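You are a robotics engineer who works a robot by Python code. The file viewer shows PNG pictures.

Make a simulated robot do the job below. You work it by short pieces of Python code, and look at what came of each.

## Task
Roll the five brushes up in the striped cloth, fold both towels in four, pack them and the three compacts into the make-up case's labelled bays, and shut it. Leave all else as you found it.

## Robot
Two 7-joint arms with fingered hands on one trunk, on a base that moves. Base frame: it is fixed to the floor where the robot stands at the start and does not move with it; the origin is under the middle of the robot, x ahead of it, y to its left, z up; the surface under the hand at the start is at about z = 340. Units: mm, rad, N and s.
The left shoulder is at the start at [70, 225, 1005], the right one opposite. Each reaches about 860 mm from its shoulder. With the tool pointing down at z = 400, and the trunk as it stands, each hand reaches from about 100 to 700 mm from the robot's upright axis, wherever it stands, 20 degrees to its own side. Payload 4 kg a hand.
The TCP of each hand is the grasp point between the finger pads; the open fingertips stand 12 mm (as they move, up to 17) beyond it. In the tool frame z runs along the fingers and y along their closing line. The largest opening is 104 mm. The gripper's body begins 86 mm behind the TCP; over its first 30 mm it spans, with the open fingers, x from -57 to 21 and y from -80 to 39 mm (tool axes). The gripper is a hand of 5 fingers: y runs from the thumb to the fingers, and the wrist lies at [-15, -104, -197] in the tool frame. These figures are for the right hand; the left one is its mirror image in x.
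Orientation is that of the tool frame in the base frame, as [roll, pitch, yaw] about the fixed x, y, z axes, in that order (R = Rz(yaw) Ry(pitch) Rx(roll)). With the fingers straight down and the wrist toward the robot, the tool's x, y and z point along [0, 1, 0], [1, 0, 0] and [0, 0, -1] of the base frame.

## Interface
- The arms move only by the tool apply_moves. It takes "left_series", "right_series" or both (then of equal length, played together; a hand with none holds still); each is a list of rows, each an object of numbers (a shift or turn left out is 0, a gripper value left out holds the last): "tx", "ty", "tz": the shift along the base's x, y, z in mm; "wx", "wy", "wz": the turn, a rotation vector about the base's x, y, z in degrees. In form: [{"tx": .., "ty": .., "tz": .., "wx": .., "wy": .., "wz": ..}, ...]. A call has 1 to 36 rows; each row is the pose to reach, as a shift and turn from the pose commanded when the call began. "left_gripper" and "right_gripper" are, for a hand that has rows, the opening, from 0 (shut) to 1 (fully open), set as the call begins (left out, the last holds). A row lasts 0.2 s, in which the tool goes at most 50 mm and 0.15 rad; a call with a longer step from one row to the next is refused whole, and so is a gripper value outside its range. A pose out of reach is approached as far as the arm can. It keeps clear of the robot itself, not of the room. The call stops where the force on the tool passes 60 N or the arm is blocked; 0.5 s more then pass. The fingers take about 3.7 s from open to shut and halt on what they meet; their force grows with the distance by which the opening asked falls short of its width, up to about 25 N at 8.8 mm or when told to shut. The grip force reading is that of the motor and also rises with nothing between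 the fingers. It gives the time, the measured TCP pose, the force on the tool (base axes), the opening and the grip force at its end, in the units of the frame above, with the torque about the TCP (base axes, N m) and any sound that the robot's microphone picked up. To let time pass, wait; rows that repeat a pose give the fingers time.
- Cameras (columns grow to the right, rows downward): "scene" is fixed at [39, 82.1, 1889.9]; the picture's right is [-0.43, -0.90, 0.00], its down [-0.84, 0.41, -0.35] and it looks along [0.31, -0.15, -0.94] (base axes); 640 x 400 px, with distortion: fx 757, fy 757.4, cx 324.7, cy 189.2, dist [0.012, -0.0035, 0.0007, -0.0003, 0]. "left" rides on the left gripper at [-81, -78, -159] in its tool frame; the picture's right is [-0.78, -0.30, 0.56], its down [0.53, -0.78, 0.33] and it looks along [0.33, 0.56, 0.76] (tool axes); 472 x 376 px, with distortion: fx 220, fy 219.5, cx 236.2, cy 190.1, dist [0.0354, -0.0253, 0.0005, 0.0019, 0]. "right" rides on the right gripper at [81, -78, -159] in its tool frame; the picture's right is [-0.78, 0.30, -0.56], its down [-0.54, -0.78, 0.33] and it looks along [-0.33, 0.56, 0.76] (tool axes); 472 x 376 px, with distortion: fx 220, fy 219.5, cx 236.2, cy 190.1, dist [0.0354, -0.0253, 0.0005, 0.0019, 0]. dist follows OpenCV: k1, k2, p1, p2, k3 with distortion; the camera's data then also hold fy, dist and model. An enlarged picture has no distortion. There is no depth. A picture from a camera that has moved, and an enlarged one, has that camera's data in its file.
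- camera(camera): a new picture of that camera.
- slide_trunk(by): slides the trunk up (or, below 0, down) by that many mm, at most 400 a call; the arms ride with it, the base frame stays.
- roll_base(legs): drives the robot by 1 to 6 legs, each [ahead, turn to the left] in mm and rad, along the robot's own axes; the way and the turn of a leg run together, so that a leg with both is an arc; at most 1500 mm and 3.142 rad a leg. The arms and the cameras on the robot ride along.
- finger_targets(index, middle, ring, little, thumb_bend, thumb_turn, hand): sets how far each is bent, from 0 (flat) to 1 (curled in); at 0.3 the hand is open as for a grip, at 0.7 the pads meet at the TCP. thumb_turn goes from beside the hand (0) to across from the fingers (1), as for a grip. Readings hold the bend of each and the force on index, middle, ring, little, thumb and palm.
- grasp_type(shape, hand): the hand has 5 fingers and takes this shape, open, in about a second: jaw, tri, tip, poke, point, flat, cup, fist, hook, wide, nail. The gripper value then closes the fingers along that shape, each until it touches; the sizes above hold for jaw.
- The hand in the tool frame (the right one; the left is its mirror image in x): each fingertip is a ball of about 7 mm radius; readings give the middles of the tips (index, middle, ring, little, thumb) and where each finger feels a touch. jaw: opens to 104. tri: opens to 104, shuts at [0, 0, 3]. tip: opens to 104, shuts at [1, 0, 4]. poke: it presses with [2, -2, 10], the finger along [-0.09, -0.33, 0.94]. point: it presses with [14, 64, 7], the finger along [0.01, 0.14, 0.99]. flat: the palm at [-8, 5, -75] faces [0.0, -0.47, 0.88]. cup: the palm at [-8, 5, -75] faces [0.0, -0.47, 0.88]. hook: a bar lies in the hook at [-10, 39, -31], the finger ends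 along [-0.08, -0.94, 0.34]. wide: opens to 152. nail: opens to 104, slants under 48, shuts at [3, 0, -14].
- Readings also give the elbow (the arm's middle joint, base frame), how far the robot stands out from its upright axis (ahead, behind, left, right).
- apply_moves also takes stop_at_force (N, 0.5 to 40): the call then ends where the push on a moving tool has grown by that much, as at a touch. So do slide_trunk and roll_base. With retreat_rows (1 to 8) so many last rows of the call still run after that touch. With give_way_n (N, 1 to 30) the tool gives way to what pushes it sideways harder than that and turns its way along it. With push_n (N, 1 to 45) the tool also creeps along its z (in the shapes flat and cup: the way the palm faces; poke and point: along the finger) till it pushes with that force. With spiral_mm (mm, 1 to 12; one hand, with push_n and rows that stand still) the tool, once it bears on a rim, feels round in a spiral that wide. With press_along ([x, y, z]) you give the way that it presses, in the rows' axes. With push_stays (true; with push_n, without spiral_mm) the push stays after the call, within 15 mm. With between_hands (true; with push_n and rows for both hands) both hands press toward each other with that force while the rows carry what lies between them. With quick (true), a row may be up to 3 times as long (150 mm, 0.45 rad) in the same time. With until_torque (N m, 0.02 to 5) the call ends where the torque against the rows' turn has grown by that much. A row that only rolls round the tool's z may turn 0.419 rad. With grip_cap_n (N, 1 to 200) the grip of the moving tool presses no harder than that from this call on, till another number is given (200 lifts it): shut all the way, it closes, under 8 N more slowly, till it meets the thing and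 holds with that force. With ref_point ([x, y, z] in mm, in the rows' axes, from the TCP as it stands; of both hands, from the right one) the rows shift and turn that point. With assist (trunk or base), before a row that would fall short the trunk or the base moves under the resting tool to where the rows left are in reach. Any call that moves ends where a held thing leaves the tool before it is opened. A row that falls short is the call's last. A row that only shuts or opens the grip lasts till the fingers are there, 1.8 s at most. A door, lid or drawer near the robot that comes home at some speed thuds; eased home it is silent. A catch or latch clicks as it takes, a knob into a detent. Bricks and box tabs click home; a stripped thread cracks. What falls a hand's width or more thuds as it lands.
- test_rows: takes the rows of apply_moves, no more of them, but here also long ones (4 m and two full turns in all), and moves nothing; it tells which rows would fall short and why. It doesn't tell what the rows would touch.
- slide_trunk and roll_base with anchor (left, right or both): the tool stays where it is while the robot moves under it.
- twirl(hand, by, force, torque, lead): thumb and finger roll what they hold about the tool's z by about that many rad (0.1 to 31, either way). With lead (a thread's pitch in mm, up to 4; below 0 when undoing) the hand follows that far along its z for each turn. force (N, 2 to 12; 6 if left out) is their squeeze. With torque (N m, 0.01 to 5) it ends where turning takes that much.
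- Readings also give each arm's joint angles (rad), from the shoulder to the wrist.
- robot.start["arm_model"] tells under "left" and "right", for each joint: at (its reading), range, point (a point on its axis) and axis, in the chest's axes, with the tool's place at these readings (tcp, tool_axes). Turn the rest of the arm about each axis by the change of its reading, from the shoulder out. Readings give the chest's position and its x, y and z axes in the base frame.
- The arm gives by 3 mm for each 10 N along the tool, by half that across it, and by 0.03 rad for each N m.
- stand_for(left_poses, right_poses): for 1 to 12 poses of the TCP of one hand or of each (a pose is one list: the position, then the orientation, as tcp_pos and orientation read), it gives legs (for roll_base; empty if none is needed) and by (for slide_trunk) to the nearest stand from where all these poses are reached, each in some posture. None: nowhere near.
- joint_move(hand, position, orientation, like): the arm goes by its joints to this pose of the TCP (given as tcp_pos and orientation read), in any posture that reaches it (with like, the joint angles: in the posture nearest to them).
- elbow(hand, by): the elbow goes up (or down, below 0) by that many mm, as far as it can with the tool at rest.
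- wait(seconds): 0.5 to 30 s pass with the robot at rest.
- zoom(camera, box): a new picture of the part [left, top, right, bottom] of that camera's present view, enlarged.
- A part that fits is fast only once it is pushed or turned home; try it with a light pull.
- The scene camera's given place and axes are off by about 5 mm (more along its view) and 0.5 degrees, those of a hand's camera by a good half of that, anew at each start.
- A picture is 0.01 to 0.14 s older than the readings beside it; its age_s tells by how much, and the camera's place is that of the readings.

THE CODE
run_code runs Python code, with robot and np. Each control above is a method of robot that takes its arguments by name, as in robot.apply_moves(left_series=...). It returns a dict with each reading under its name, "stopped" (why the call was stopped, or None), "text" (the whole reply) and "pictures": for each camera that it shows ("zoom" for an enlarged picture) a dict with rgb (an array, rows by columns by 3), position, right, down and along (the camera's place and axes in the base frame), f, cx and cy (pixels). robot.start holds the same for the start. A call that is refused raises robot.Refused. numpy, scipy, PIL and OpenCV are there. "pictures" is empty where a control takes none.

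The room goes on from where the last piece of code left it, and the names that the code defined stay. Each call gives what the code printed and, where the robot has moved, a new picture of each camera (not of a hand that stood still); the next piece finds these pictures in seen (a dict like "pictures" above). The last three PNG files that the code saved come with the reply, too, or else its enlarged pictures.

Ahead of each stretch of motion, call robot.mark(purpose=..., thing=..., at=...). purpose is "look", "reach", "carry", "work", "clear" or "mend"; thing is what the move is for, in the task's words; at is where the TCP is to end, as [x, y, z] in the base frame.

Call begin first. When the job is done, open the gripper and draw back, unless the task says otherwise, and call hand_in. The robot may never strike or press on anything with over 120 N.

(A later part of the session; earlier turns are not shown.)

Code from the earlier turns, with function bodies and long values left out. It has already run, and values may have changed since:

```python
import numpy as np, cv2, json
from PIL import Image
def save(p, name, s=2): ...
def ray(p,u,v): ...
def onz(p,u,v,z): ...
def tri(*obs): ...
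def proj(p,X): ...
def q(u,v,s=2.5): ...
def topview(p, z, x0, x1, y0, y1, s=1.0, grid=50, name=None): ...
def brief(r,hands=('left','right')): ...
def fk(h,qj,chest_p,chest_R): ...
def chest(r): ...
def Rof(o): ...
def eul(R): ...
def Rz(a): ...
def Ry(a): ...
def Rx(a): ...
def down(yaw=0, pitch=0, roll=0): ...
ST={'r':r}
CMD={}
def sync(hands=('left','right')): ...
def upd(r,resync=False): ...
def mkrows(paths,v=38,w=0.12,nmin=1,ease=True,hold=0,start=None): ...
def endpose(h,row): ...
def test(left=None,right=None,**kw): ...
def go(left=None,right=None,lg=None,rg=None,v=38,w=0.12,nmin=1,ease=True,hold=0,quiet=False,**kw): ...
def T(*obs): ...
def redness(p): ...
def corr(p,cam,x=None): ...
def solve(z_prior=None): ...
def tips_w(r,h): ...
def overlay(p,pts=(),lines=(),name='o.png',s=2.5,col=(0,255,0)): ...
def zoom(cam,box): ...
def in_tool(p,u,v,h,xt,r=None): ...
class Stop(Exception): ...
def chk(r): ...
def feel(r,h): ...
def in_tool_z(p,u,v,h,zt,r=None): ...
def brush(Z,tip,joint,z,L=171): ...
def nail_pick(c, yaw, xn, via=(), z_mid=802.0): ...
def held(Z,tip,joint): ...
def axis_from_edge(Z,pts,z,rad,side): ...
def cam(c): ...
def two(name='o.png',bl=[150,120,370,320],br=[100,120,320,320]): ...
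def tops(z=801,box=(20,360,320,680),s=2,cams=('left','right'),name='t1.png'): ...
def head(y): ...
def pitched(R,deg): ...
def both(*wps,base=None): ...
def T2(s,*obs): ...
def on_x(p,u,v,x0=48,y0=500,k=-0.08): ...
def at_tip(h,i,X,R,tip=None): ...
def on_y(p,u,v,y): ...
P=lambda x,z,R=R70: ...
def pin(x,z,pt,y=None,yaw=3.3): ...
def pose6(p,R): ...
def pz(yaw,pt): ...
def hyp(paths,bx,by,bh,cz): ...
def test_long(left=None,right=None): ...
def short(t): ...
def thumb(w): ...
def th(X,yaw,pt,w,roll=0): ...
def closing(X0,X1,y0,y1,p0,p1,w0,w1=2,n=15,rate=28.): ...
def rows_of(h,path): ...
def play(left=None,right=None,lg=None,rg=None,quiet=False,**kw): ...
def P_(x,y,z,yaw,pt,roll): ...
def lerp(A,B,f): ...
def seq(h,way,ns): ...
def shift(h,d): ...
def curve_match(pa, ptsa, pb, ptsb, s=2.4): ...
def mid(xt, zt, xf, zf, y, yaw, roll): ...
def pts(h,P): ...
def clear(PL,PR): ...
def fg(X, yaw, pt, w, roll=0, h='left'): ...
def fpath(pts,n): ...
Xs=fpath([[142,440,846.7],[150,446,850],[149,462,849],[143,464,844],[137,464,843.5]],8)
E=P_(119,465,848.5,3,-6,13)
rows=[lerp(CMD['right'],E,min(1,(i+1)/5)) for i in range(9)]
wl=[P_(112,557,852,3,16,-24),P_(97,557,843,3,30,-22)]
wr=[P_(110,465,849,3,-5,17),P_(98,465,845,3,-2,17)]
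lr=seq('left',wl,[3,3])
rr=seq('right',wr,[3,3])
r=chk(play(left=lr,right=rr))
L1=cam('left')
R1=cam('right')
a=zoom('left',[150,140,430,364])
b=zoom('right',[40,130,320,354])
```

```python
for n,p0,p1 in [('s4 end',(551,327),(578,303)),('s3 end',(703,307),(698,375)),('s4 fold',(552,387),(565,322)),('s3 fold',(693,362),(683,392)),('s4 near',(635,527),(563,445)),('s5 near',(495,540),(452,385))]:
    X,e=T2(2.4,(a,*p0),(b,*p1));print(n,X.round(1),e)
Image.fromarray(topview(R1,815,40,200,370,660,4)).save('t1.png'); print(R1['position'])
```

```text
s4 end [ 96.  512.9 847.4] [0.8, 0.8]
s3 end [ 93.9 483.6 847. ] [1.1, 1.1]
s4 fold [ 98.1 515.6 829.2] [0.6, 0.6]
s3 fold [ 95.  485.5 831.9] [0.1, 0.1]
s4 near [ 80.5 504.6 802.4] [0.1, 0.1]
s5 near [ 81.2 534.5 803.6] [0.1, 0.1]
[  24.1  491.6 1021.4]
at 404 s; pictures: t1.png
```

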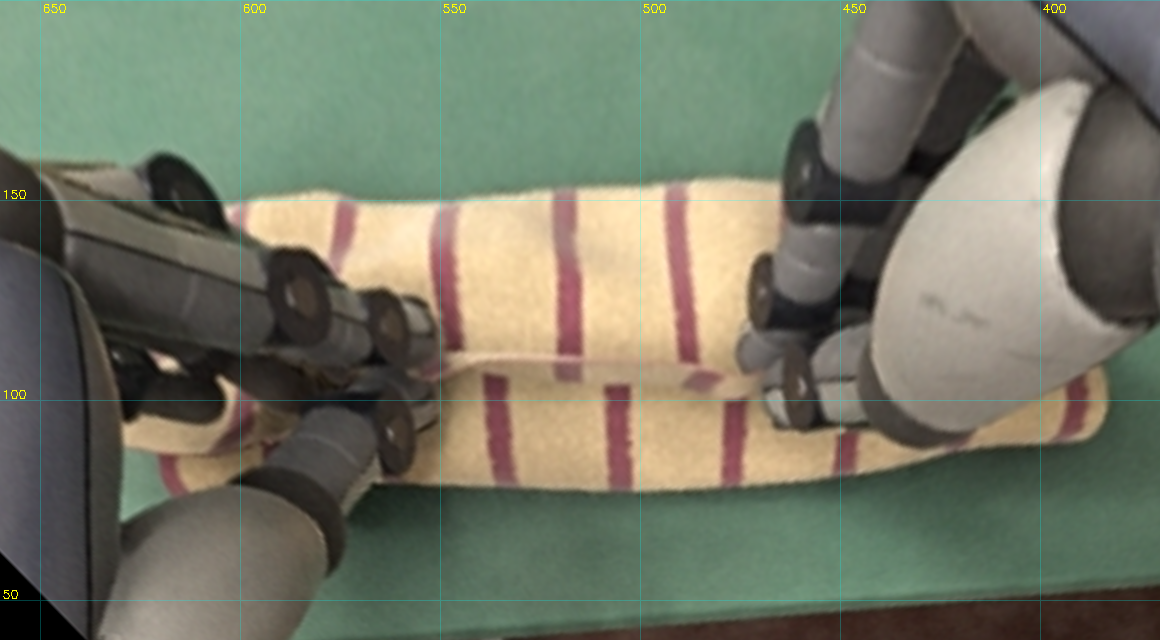

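```python
robot.mark(purpose='clear',thing='striped cloth',at=[110,450,880])
XL=tips_w(ST['r'],'left')[:2].mean(0);XR=tips_w(ST['r'],'right')[:2].mean(0)
n=12;lr=[];rr=[]
pl=fpath([XL,XL+[-12,0,-1],XL+[-14,0,4],XL+[-4,0,22],XL+[28,0,34]],n-2);pr=fpath([XR,XR+[-12,0,0],XR+[-14,0,5],XR+[-4,-3,22],XR+[30,-14,34]],n-2)
for i in range(n):
    t=0.2*(i+1); w=min(44,28*t); k=max(0,i-2); f=np.clip((i-5)/(n-6),0,1)
    lr.append(fg(pl[k] if i>=2 else XL,3,30-24*f,w,-22)); rr.append(fg(pr[k] if i>=2 else XR,3,-2-12*f,w,17+2*f,'right'))
print([clear(u,v)[0][0] for u,v in zip(lr,rr)]); print([round((u[0]+u[1]@np.array([0,-22-7.5,2.5]))[2]) for u in lr])
r=chk(play(left=lr,right=rr,lg=44/104,rg=44/104))
L1=cam('left');R1=cam('right')
save(np.hstack([L1['rgb'],R1['rgb']]),'a.png',2)
a=zoom('left',[150,120,430,344]);b=zoom('right',[40,110,320,334])
save(a,'l.png',2.4);save(b,'r.png',2.4)
```

```text
[95, 96, 96, 98, 99, 100, 97, 94, 92, 91, 91, 92]
[825, 824, 822, 822, 827, 832, 841, 847, 853, 859, 865, 872]
t 406.7 stopped: None | base [-340.9, 217.2, 0.292] chest [-342.7, 216.9, 1229.0]
  left pos [100.0, 552.9, 876.9] ori [3.033, 0.378, 1.619] F [1.8, -3.9, 0.2] w 44.9 gf 0.1 elbow [-314.0, 748.0, 1083.0]
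  right pos [103.0, 447.6, 885.7] ori [-2.898, -0.331, 1.621] F [-1.7, -1.6, 1.1] w 44.0 gf 0.0 elbow [99.0, 55.0, 1123.0]
at 407 s; pictures: scene, right, left, a.png, l.png, r.png
```

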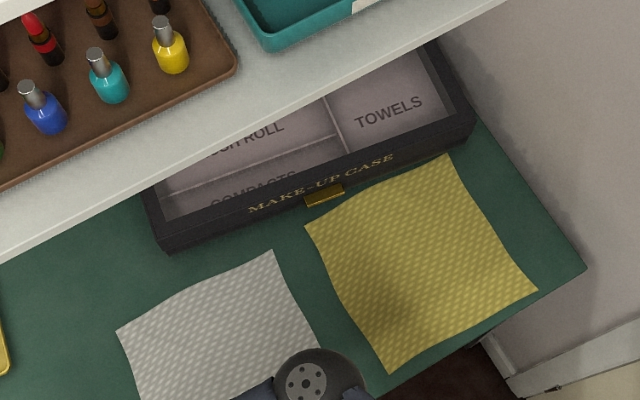

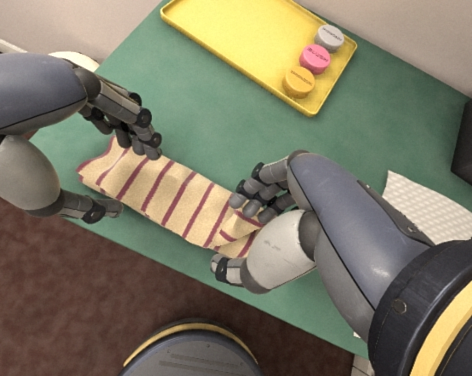

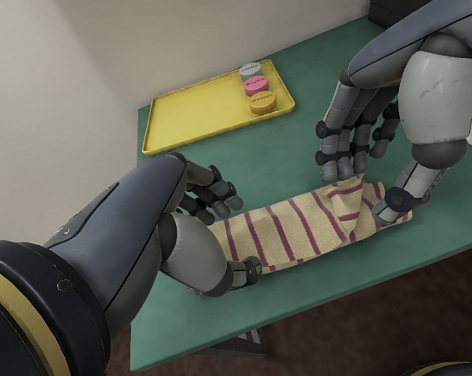

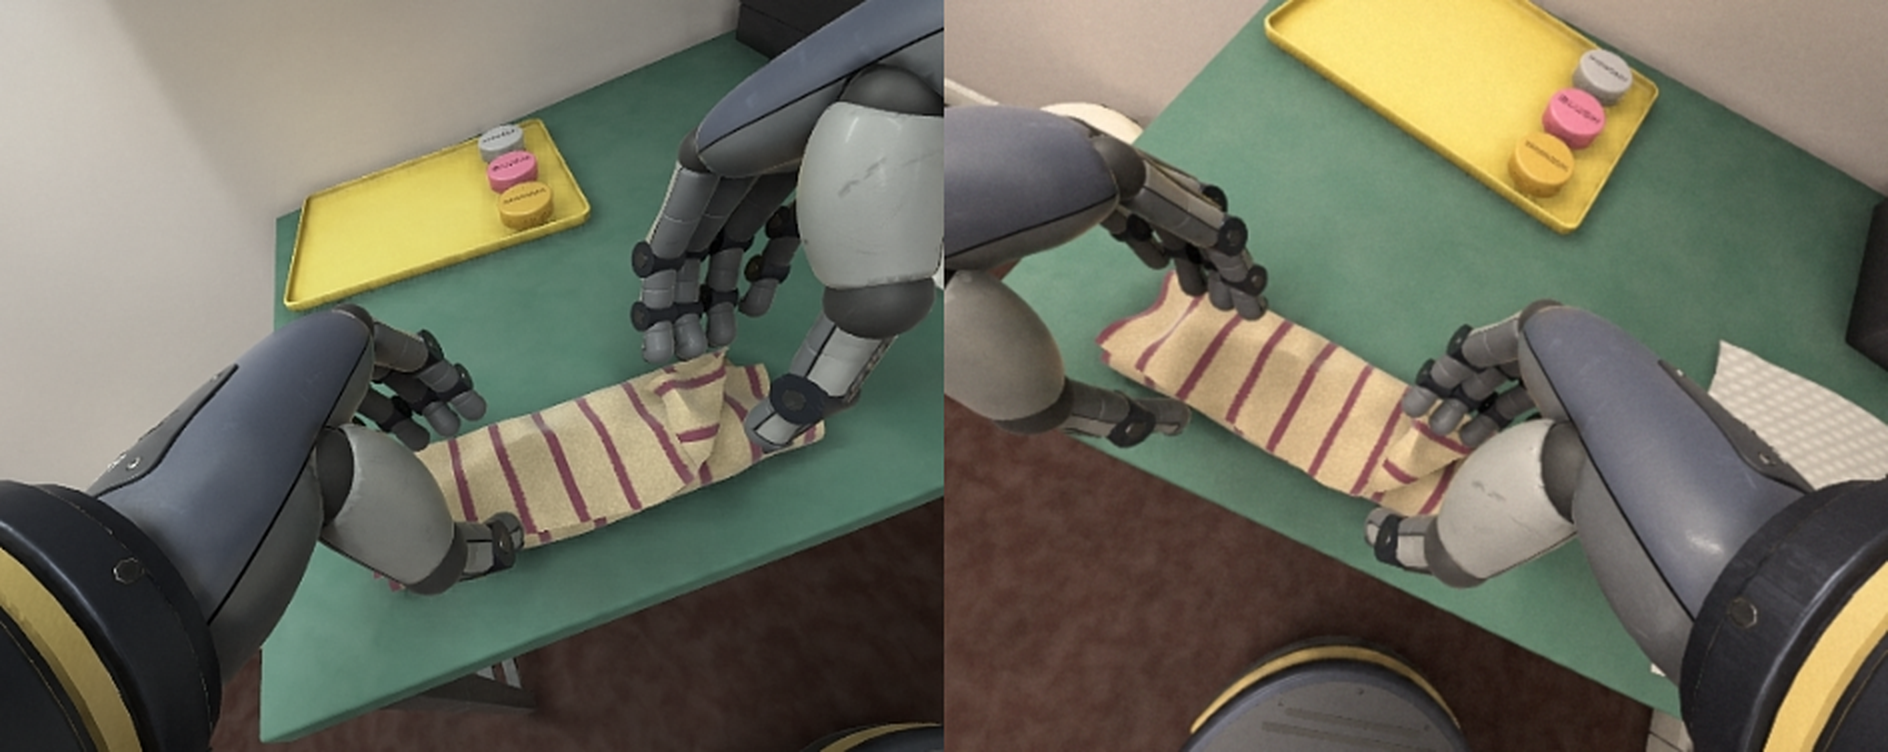

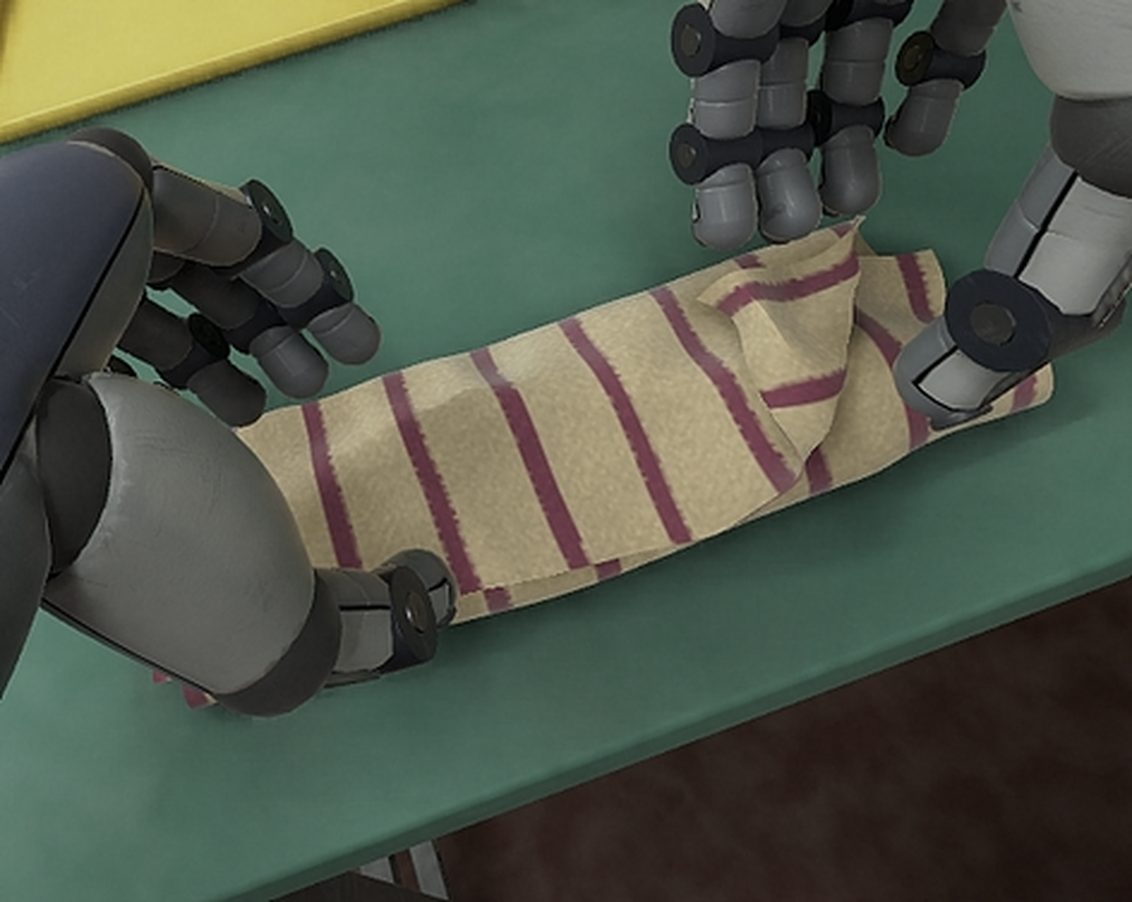

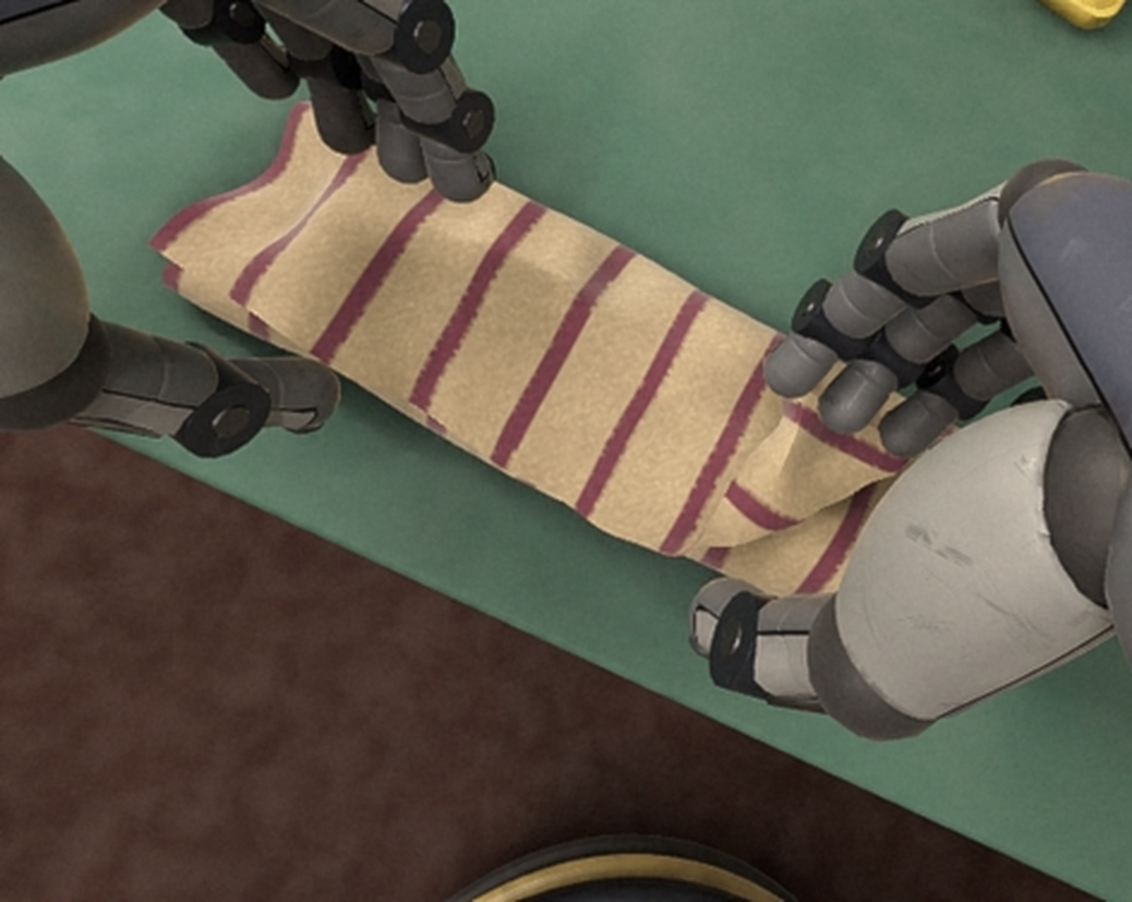

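```python
Image.fromarray(np.hstack([topview(p,822,50,190,370,650,3.3) for p in (L1,R1)])).save('t1.png')
z1=zoom('left',[300,155,400,235]);save(z1,'z1.png',2.4)
z2=zoom('right',[190,175,290,255]);save(z2,'z2.png',2.4)
for n,p0,p1 in [('s5 end',(470,592),(420,402)),('s4 end',(577,567),(500,462)),('s3 end',(682,541),(585,512)),('s2 end',(788,488),(672,552)),('s1 end',(764,400),(731,490)),('s0 end',(727,308),(787,408)),('s1 fold',(838,385),(790,524))]:
    X,e=T2(2.4,(a,*p0),(b,*p1));print(n,X.round(1),e)
```

```text
s5 end [ 85.9 540.7 815.4] [0.6, 0.6]
s4 end [ 82.7 512.4 819.4] [0.2, 0.2]
s3 end [ 82.6 485.5 816.9] [0.4, 0.4]
s2 end [ 84.  459.2 828.1] [0.5, 0.5]
s1 end [106.  454.  830.4] [0.0, 0.0]
s0 end [132.8 451.7 834.3] [0.2, 0.2]
s1 fold [106.6 434.6 825.9] [0.5, 0.5]
at 407 s; pictures: t1.png, z1.png, z2.png
```

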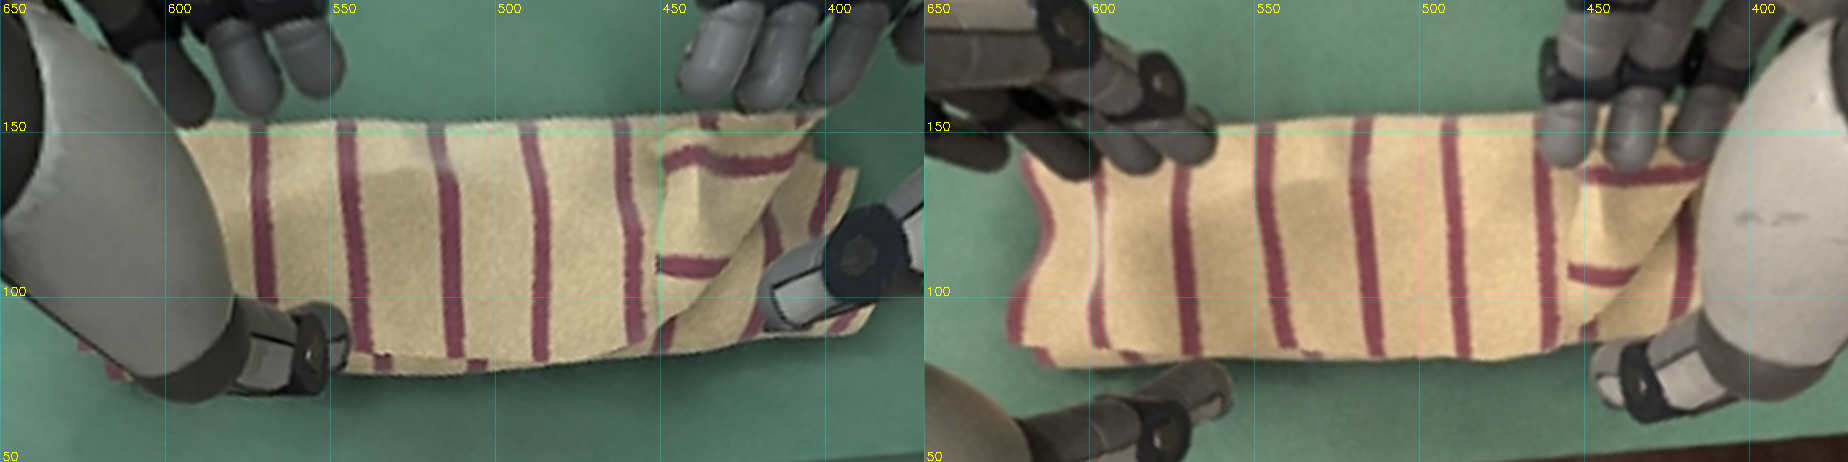

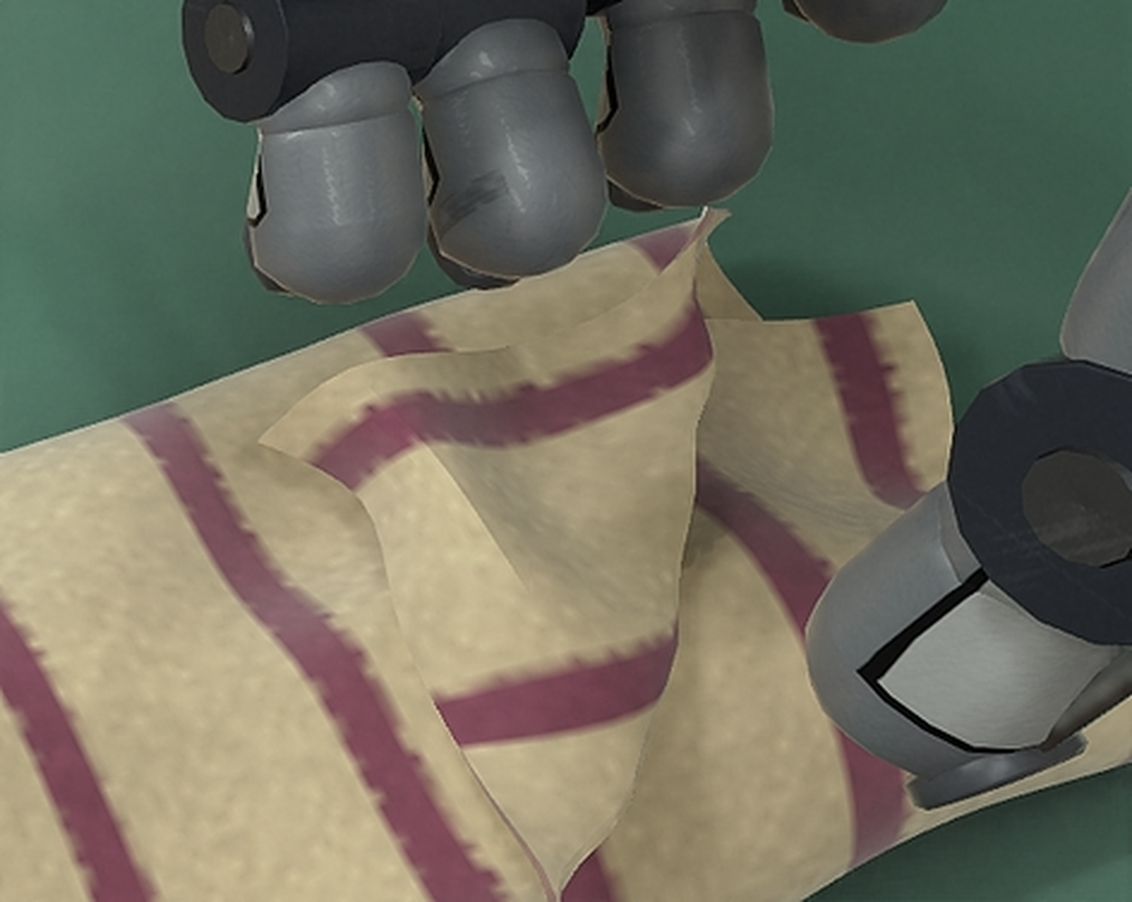

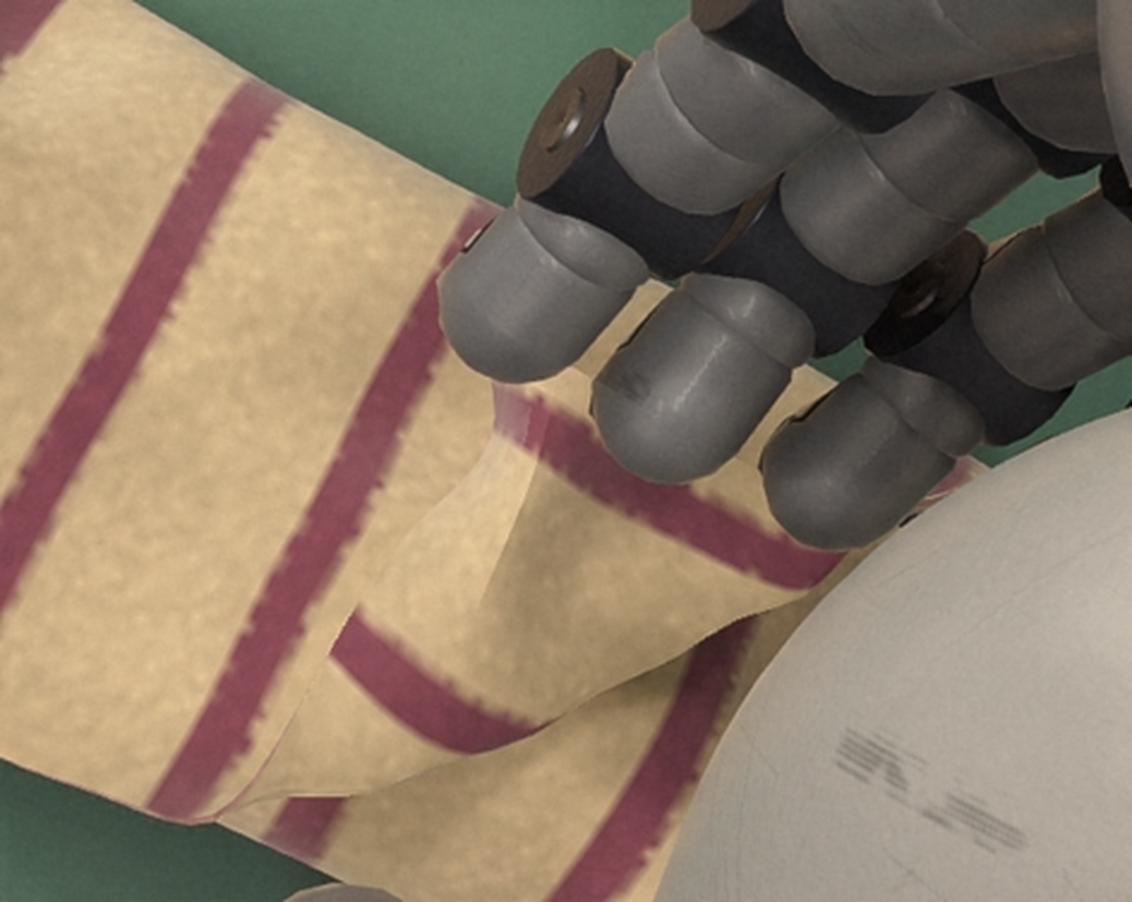

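```python
YW=45
pts_=[[146,474,850],[150,472,837],[142,463,834.5],[132,451,838],[119,436,847],[104,417,848],[91,401,845]]
C=[fg(p,YW,-20,44,6,'right') for p in pts_]
LG=P_(118,565,872,3,0,-24)
for c in C: print(c[0].round(0),clear(LG,c)[:2],'thumb',(c[0]+c[1]@np.array([0,-29.5,2.5])).round(0))
rr=seq('right',C,[7,2,2,2,2,2,2]); lr=seq('left',[LG],[5]); lr+=[LG]*(len(rr)-5)
print([clear(u,v)[0][0] for u,v in zip(lr,rr)],test_long(left=lr,right=rr))
```

```text
[127. 456. 864.] [(71, 'cam', 'cam'), (157, 'mid', 'cam')] thumb [107. 435. 872.]
[131. 454. 851.] [(76, 'cam', 'cam'), (157, 'mid', 'cam')] thumb [111. 433. 859.]
[123. 445. 848.] [(82, 'cam', 'cam'), (164, 'mid', 'cam')] thumb [103. 424. 856.]
[113. 433. 852.] [(90, 'cam', 'cam'), (176, 'cam', 'mid')] thumb [ 93. 412. 860.]
[100. 418. 861.] [(103, 'cam', 'cam'), (182, 'cam', 'mid')] thumb [ 80. 397. 869.]
[ 85. 399. 862.] [(123, 'cam', 'cam'), (193, 'cam', 'mid')] thumb [ 65. 378. 870.]
[ 72. 383. 859.] [(140, 'cam', 'cam'), (206, 'cam', 'mid')] thumb [ 52. 362. 867.]
[87, 83, 79, 77, 75, 73, 71, 73, 76, 79, 82, 86, 90, 96, 103, 113, 123, 131, 140] every row is in reach
at 407 s; pictures: scene
```

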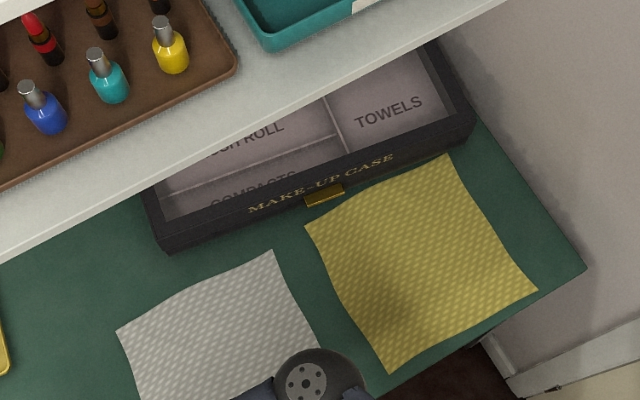

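```python
robot.mark(purpose='work',thing='striped cloth',at=[72,383,859])
r=chk(play(left=lr[:15],right=rr[:15],lg=0.9)); print(tips_w(r,'right').round(1))
L1=cam('left');R1=cam('right')
a=zoom('left',[250,120,420,256]);b=zoom('right',[150,150,320,286])
save(a,'l.png',2.4);save(b,'r.png',2.4)
```

```text
t 410.1 stopped: None | base [-340.9, 217.2, 0.292] chest [-343.1, 216.9, 1228.6]
  left pos [118.4, 564.0, 872.7] ori [3.134, 0.417, 1.618] F [0.6, -1.6, -1.5] w 93.9 gf 0.1 elbow [-285.0, 746.0, 1087.0]
  right pos [99.8, 418.4, 860.8] ori [-2.794, -0.104, 2.352] F [0.5, 0.4, 0.3] w 44.0 gf 0.1 elbow [106.0, 67.0, 1150.0]
[[112.4 441.7 848. ]
 [125.6 429.9 846.6]
 [137.6 420.  847.2]
 [153.5 412.2 858.8]
 [ 79.4 397.  867.7]]
at 410 s; pictures: scene, right, left, l.png, r.png
```

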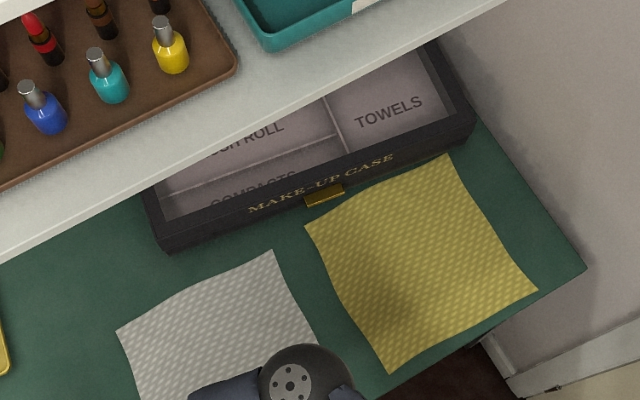

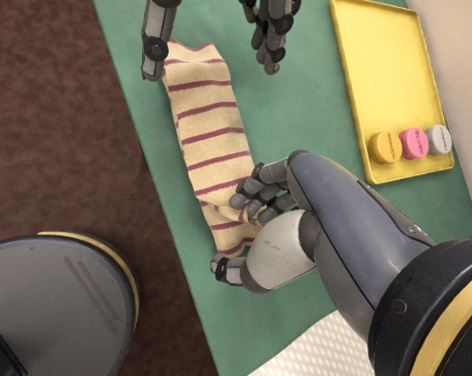

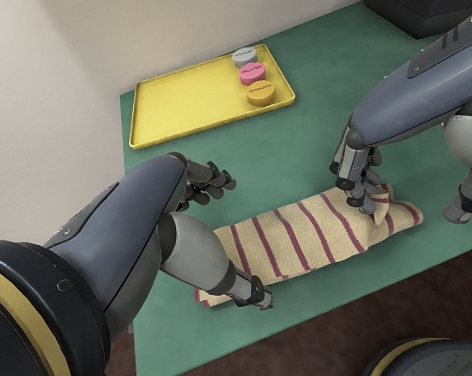

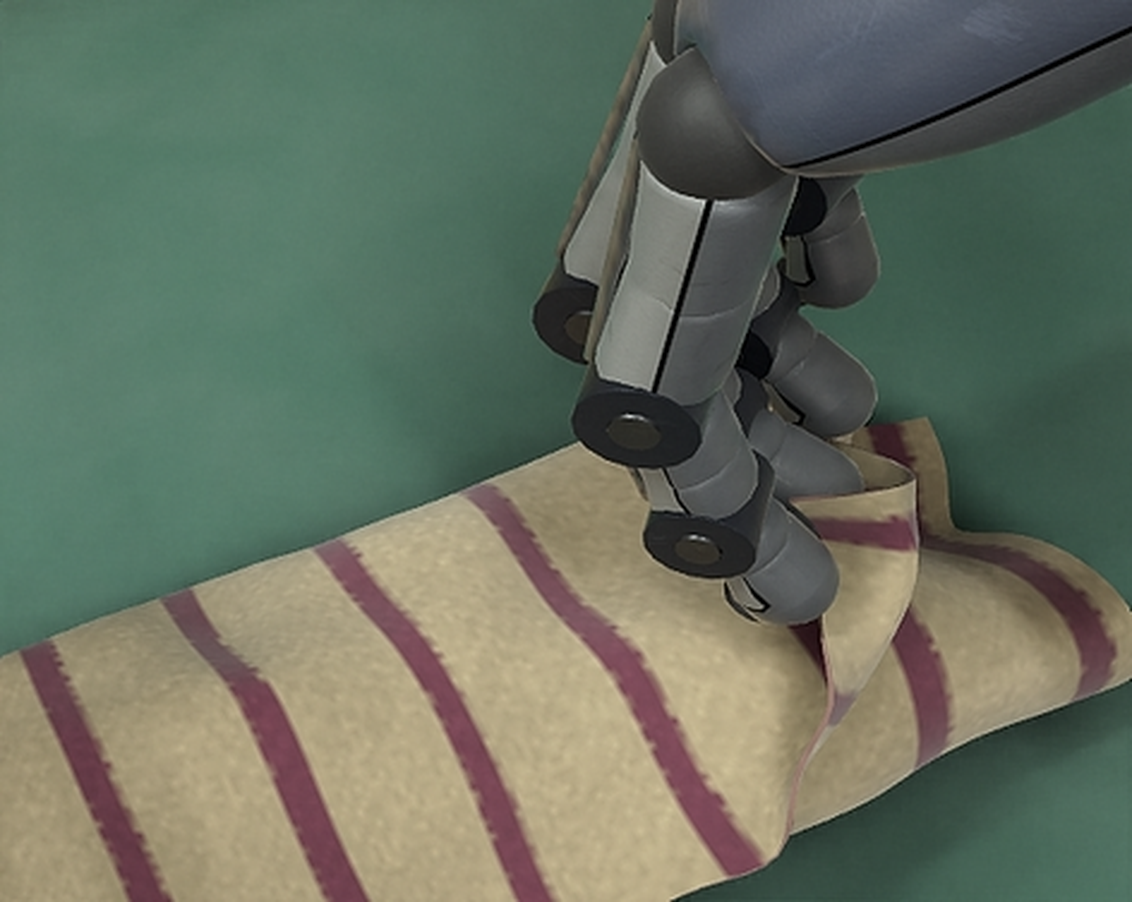

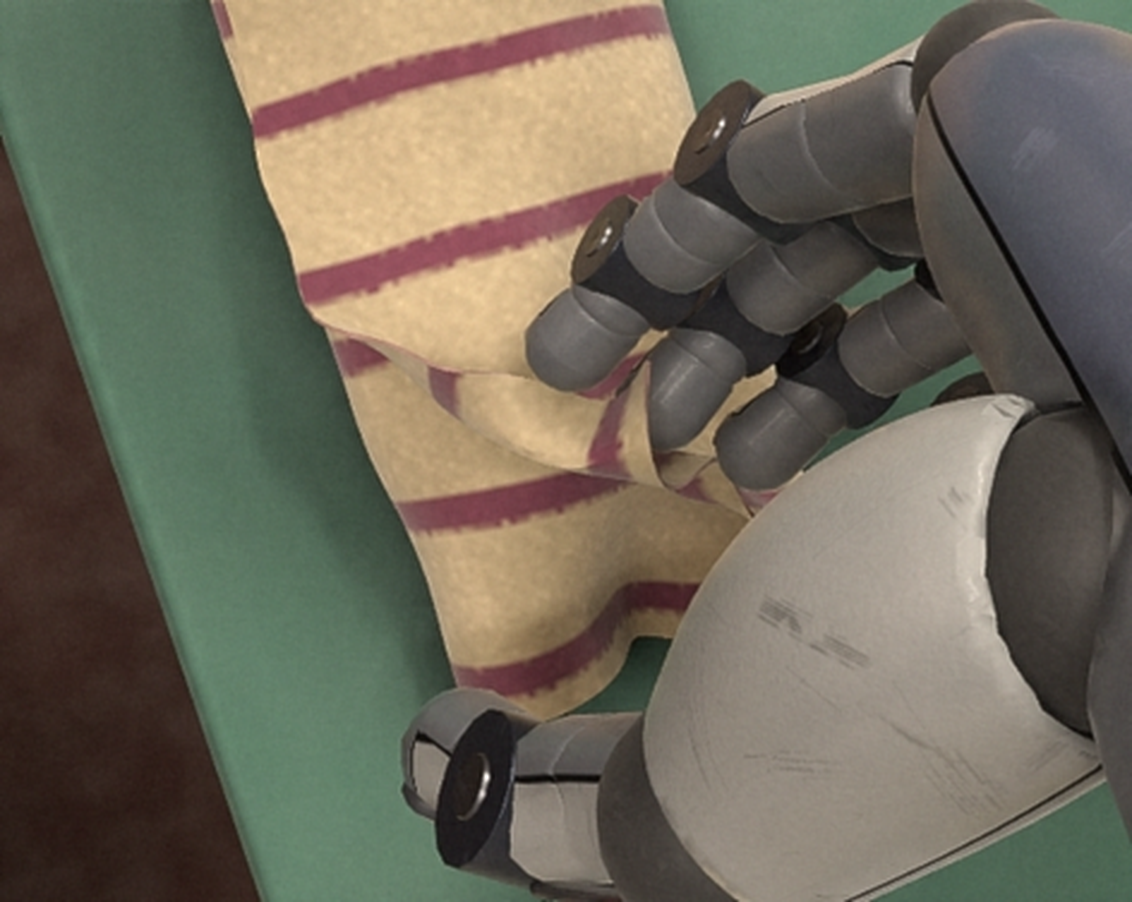

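```python
r=chk(play(right=rr[15:]+[fg([82,393,842],YW,-20,44,6,'right')]))
RG=P_(118,440,872,3,0,16)
print(clear(LG,RG))
robot.mark(purpose='reach',thing='striped cloth',at=[118,440,872])
r=chk(go(right=[P_(72,385,880,36,-16,8),P_(98,415,882,16,-6,13),RG],rg=0.9,nmin=9))
L1=cam('left');R1=cam('right')
a=zoom('left',[150,120,430,344]);b=zoom('right',[40,110,320,334])
save(a,'l.png',2.4);save(b,'r.png',2.4)
Image.fromarray(np.hstack([topview(p,820,50,190,370,650,3.3) for p in (L1,R1)])).save('t1.png')
```

```text
t 411.4 stopped: None | base [-340.9, 217.2, 0.292] chest [-343.0, 216.8, 1229.5]
  right pos [63.0, 374.8, 856.0] ori [-2.794, -0.104, 2.352] F [0.9, 0.6, 2.6] w 44.0 gf 0.0 elbow [109.0, 28.0, 1150.0]
[(82, 'cam', 'cam'), (172, 'mid', 'cam'), (176, 'cam', 'mid')]
t 413.6 stopped: None | base [-340.9, 217.2, 0.292] chest [-343.1, 217.0, 1229.6]
  right pos [118.9, 440.2, 872.3] ori [3.136, -0.281, 1.625] F [-1.9, -1.3, 1.1] w 94.4 gf 0.1 elbow [91.0, 68.0, 1108.0]
at 414 s; pictures: scene, right, l.png, r.png, t1.png
```

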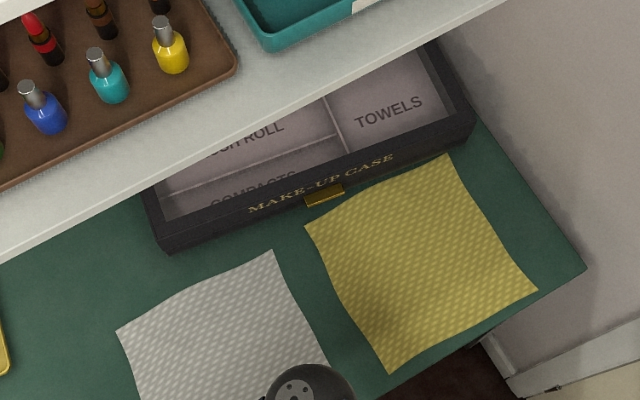

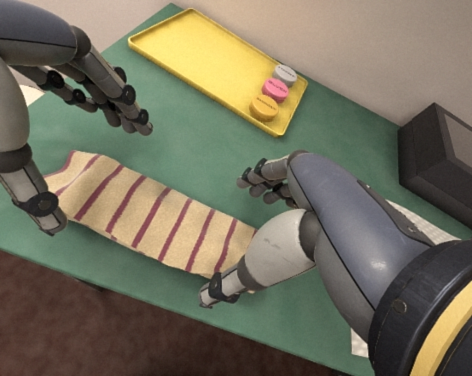

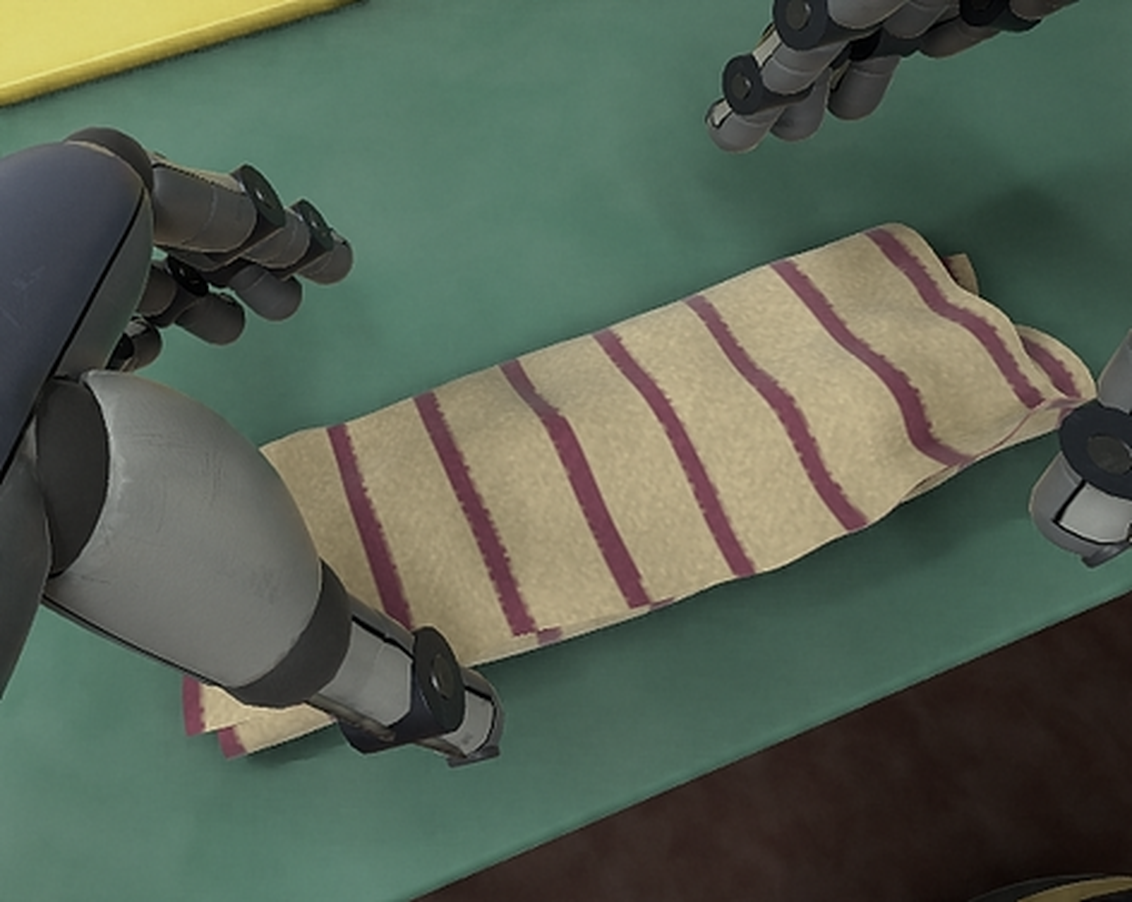

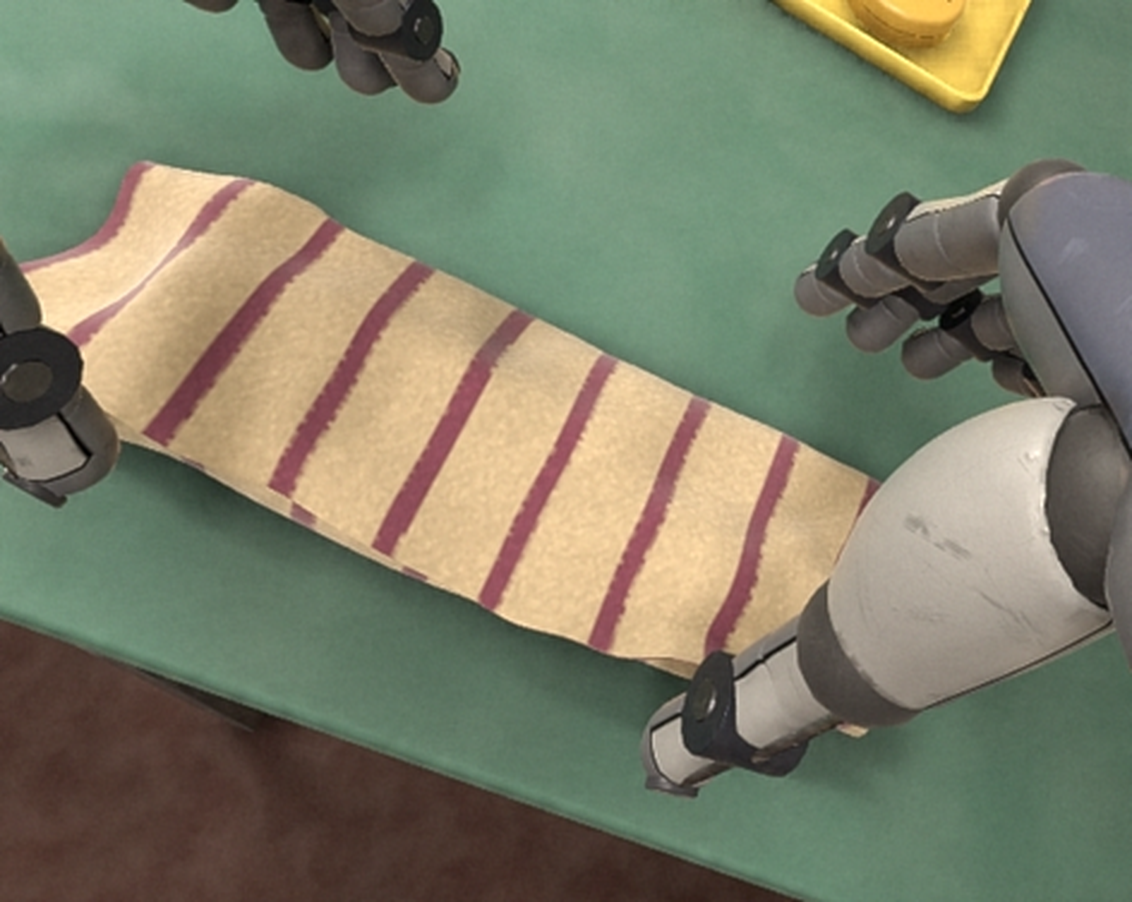

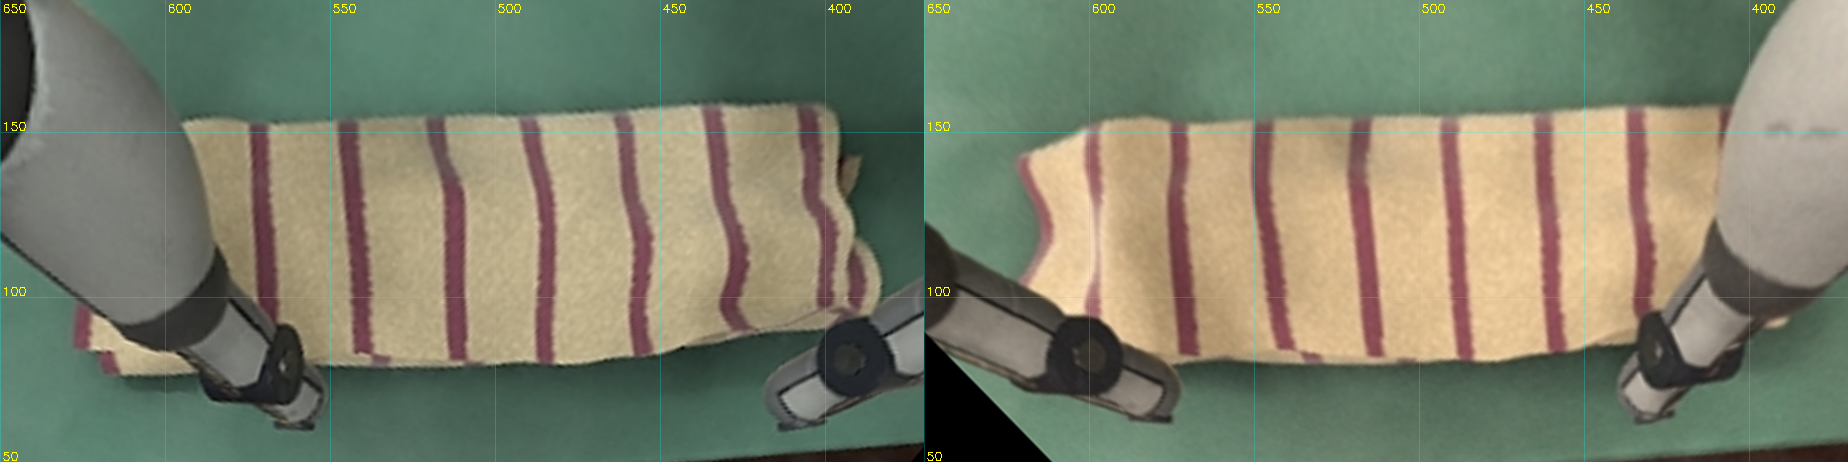

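```python
sync()
DL=mid(71,809.5,165,812.8,562,3,-16); DR=mid(75,809.5,169,812.8,442,3,15)
print(clear(DL,DR),test_long(left=[DL],right=[DR]))
robot.mark(purpose='reach',thing='brush roll',at=DR[0].round().tolist())
r=chk(go(left=[(DL[0]+[0,0,22],DL[1]),DL],right=[(DR[0]+[0,0,22],DR[1]),DR],lg=79/104,rg=79/104,nmin=8)); print(tips_w(r,'left').round(1),tips_w(r,'right').round(1))
L1=cam('left');R1=cam('right')
save(np.hstack([L1['rgb'],R1['rgb']]),'a.png',2)
```

```text
[(49, 'cam', 'cam'), (144, 'cam', 'mid'), (144, 'mid', 'cam')] every row is in reach
t 415.7 stopped: None | base [-340.9, 217.2, 0.292] chest [-343.0, 217.0, 1229.0]
  left pos [117.9, 563.4, 814.1] ori [3.104, 0.279, 1.627] F [2.9, -1.4, 0.5] w 80.7 gf 0.1 elbow [-282.0, 731.0, 1061.0]
  right pos [121.5, 441.2, 814.2] ori [3.115, -0.256, 1.614] F [-0.6, -2.3, 2.3] w 77.7 gf 0.1 elbow [77.0, 79.0, 1080.0]
[[164.9 559.6 813.4]
 [164.2 576.1 808.8]
 [162.8 592.5 808.9]
 [161.2 612.4 816.9]
 [ 71.6 559.9 808.9]] [[167.1 450.  813.2]
 [168.2 433.4 809. ]
 [171.1 417.  809. ]
 [171.  397.8 818.6]
 [ 73.4 440.5 809.5]]
at 416 s; pictures: scene, right, left, a.png
```

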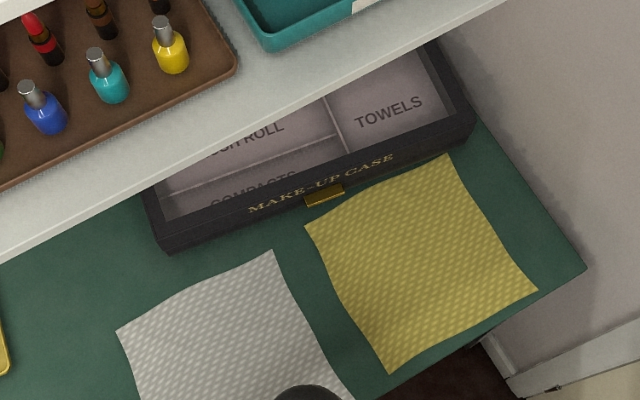

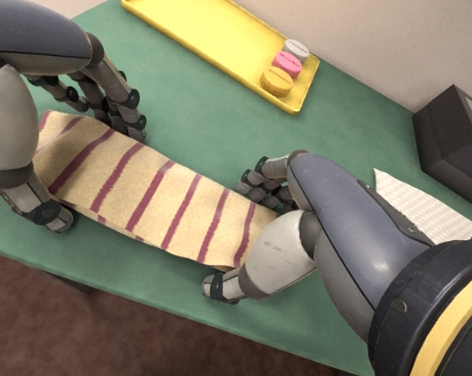

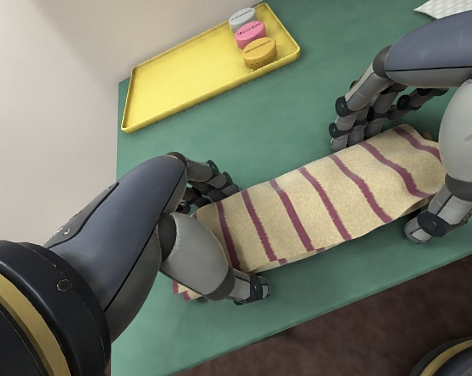

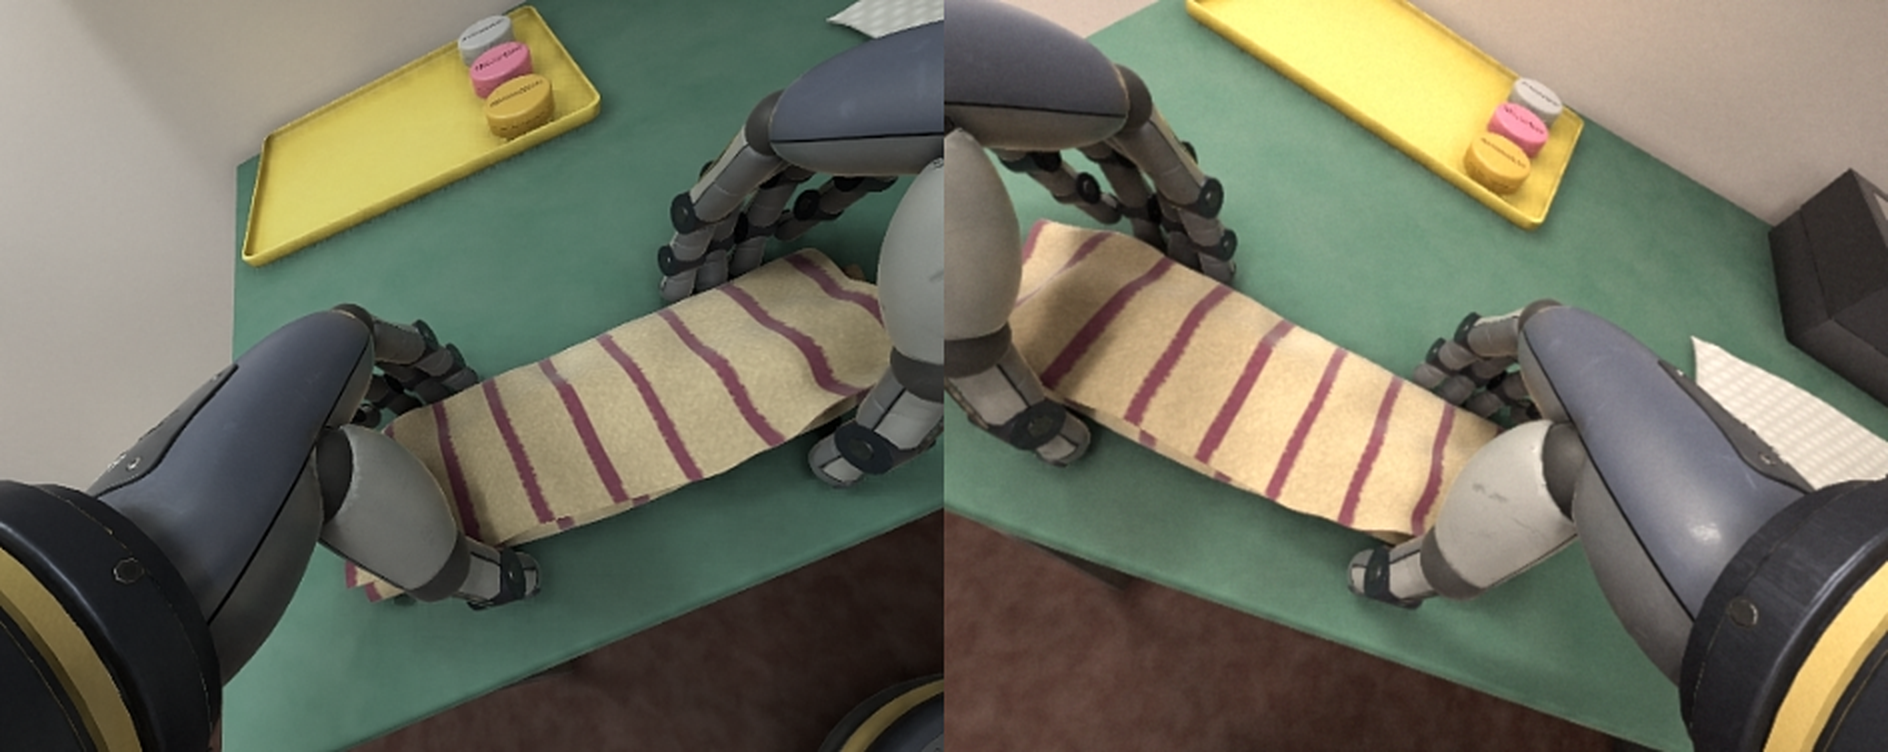

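```python
z1=zoom('left',[340,150,460,246]);save(z1,'z1.png',2.4)
z2=zoom('right',[150,205,270,301]);save(z2,'z2.png',2.4)
```

```text
at 416 s; pictures: z1.png, z2.png
```

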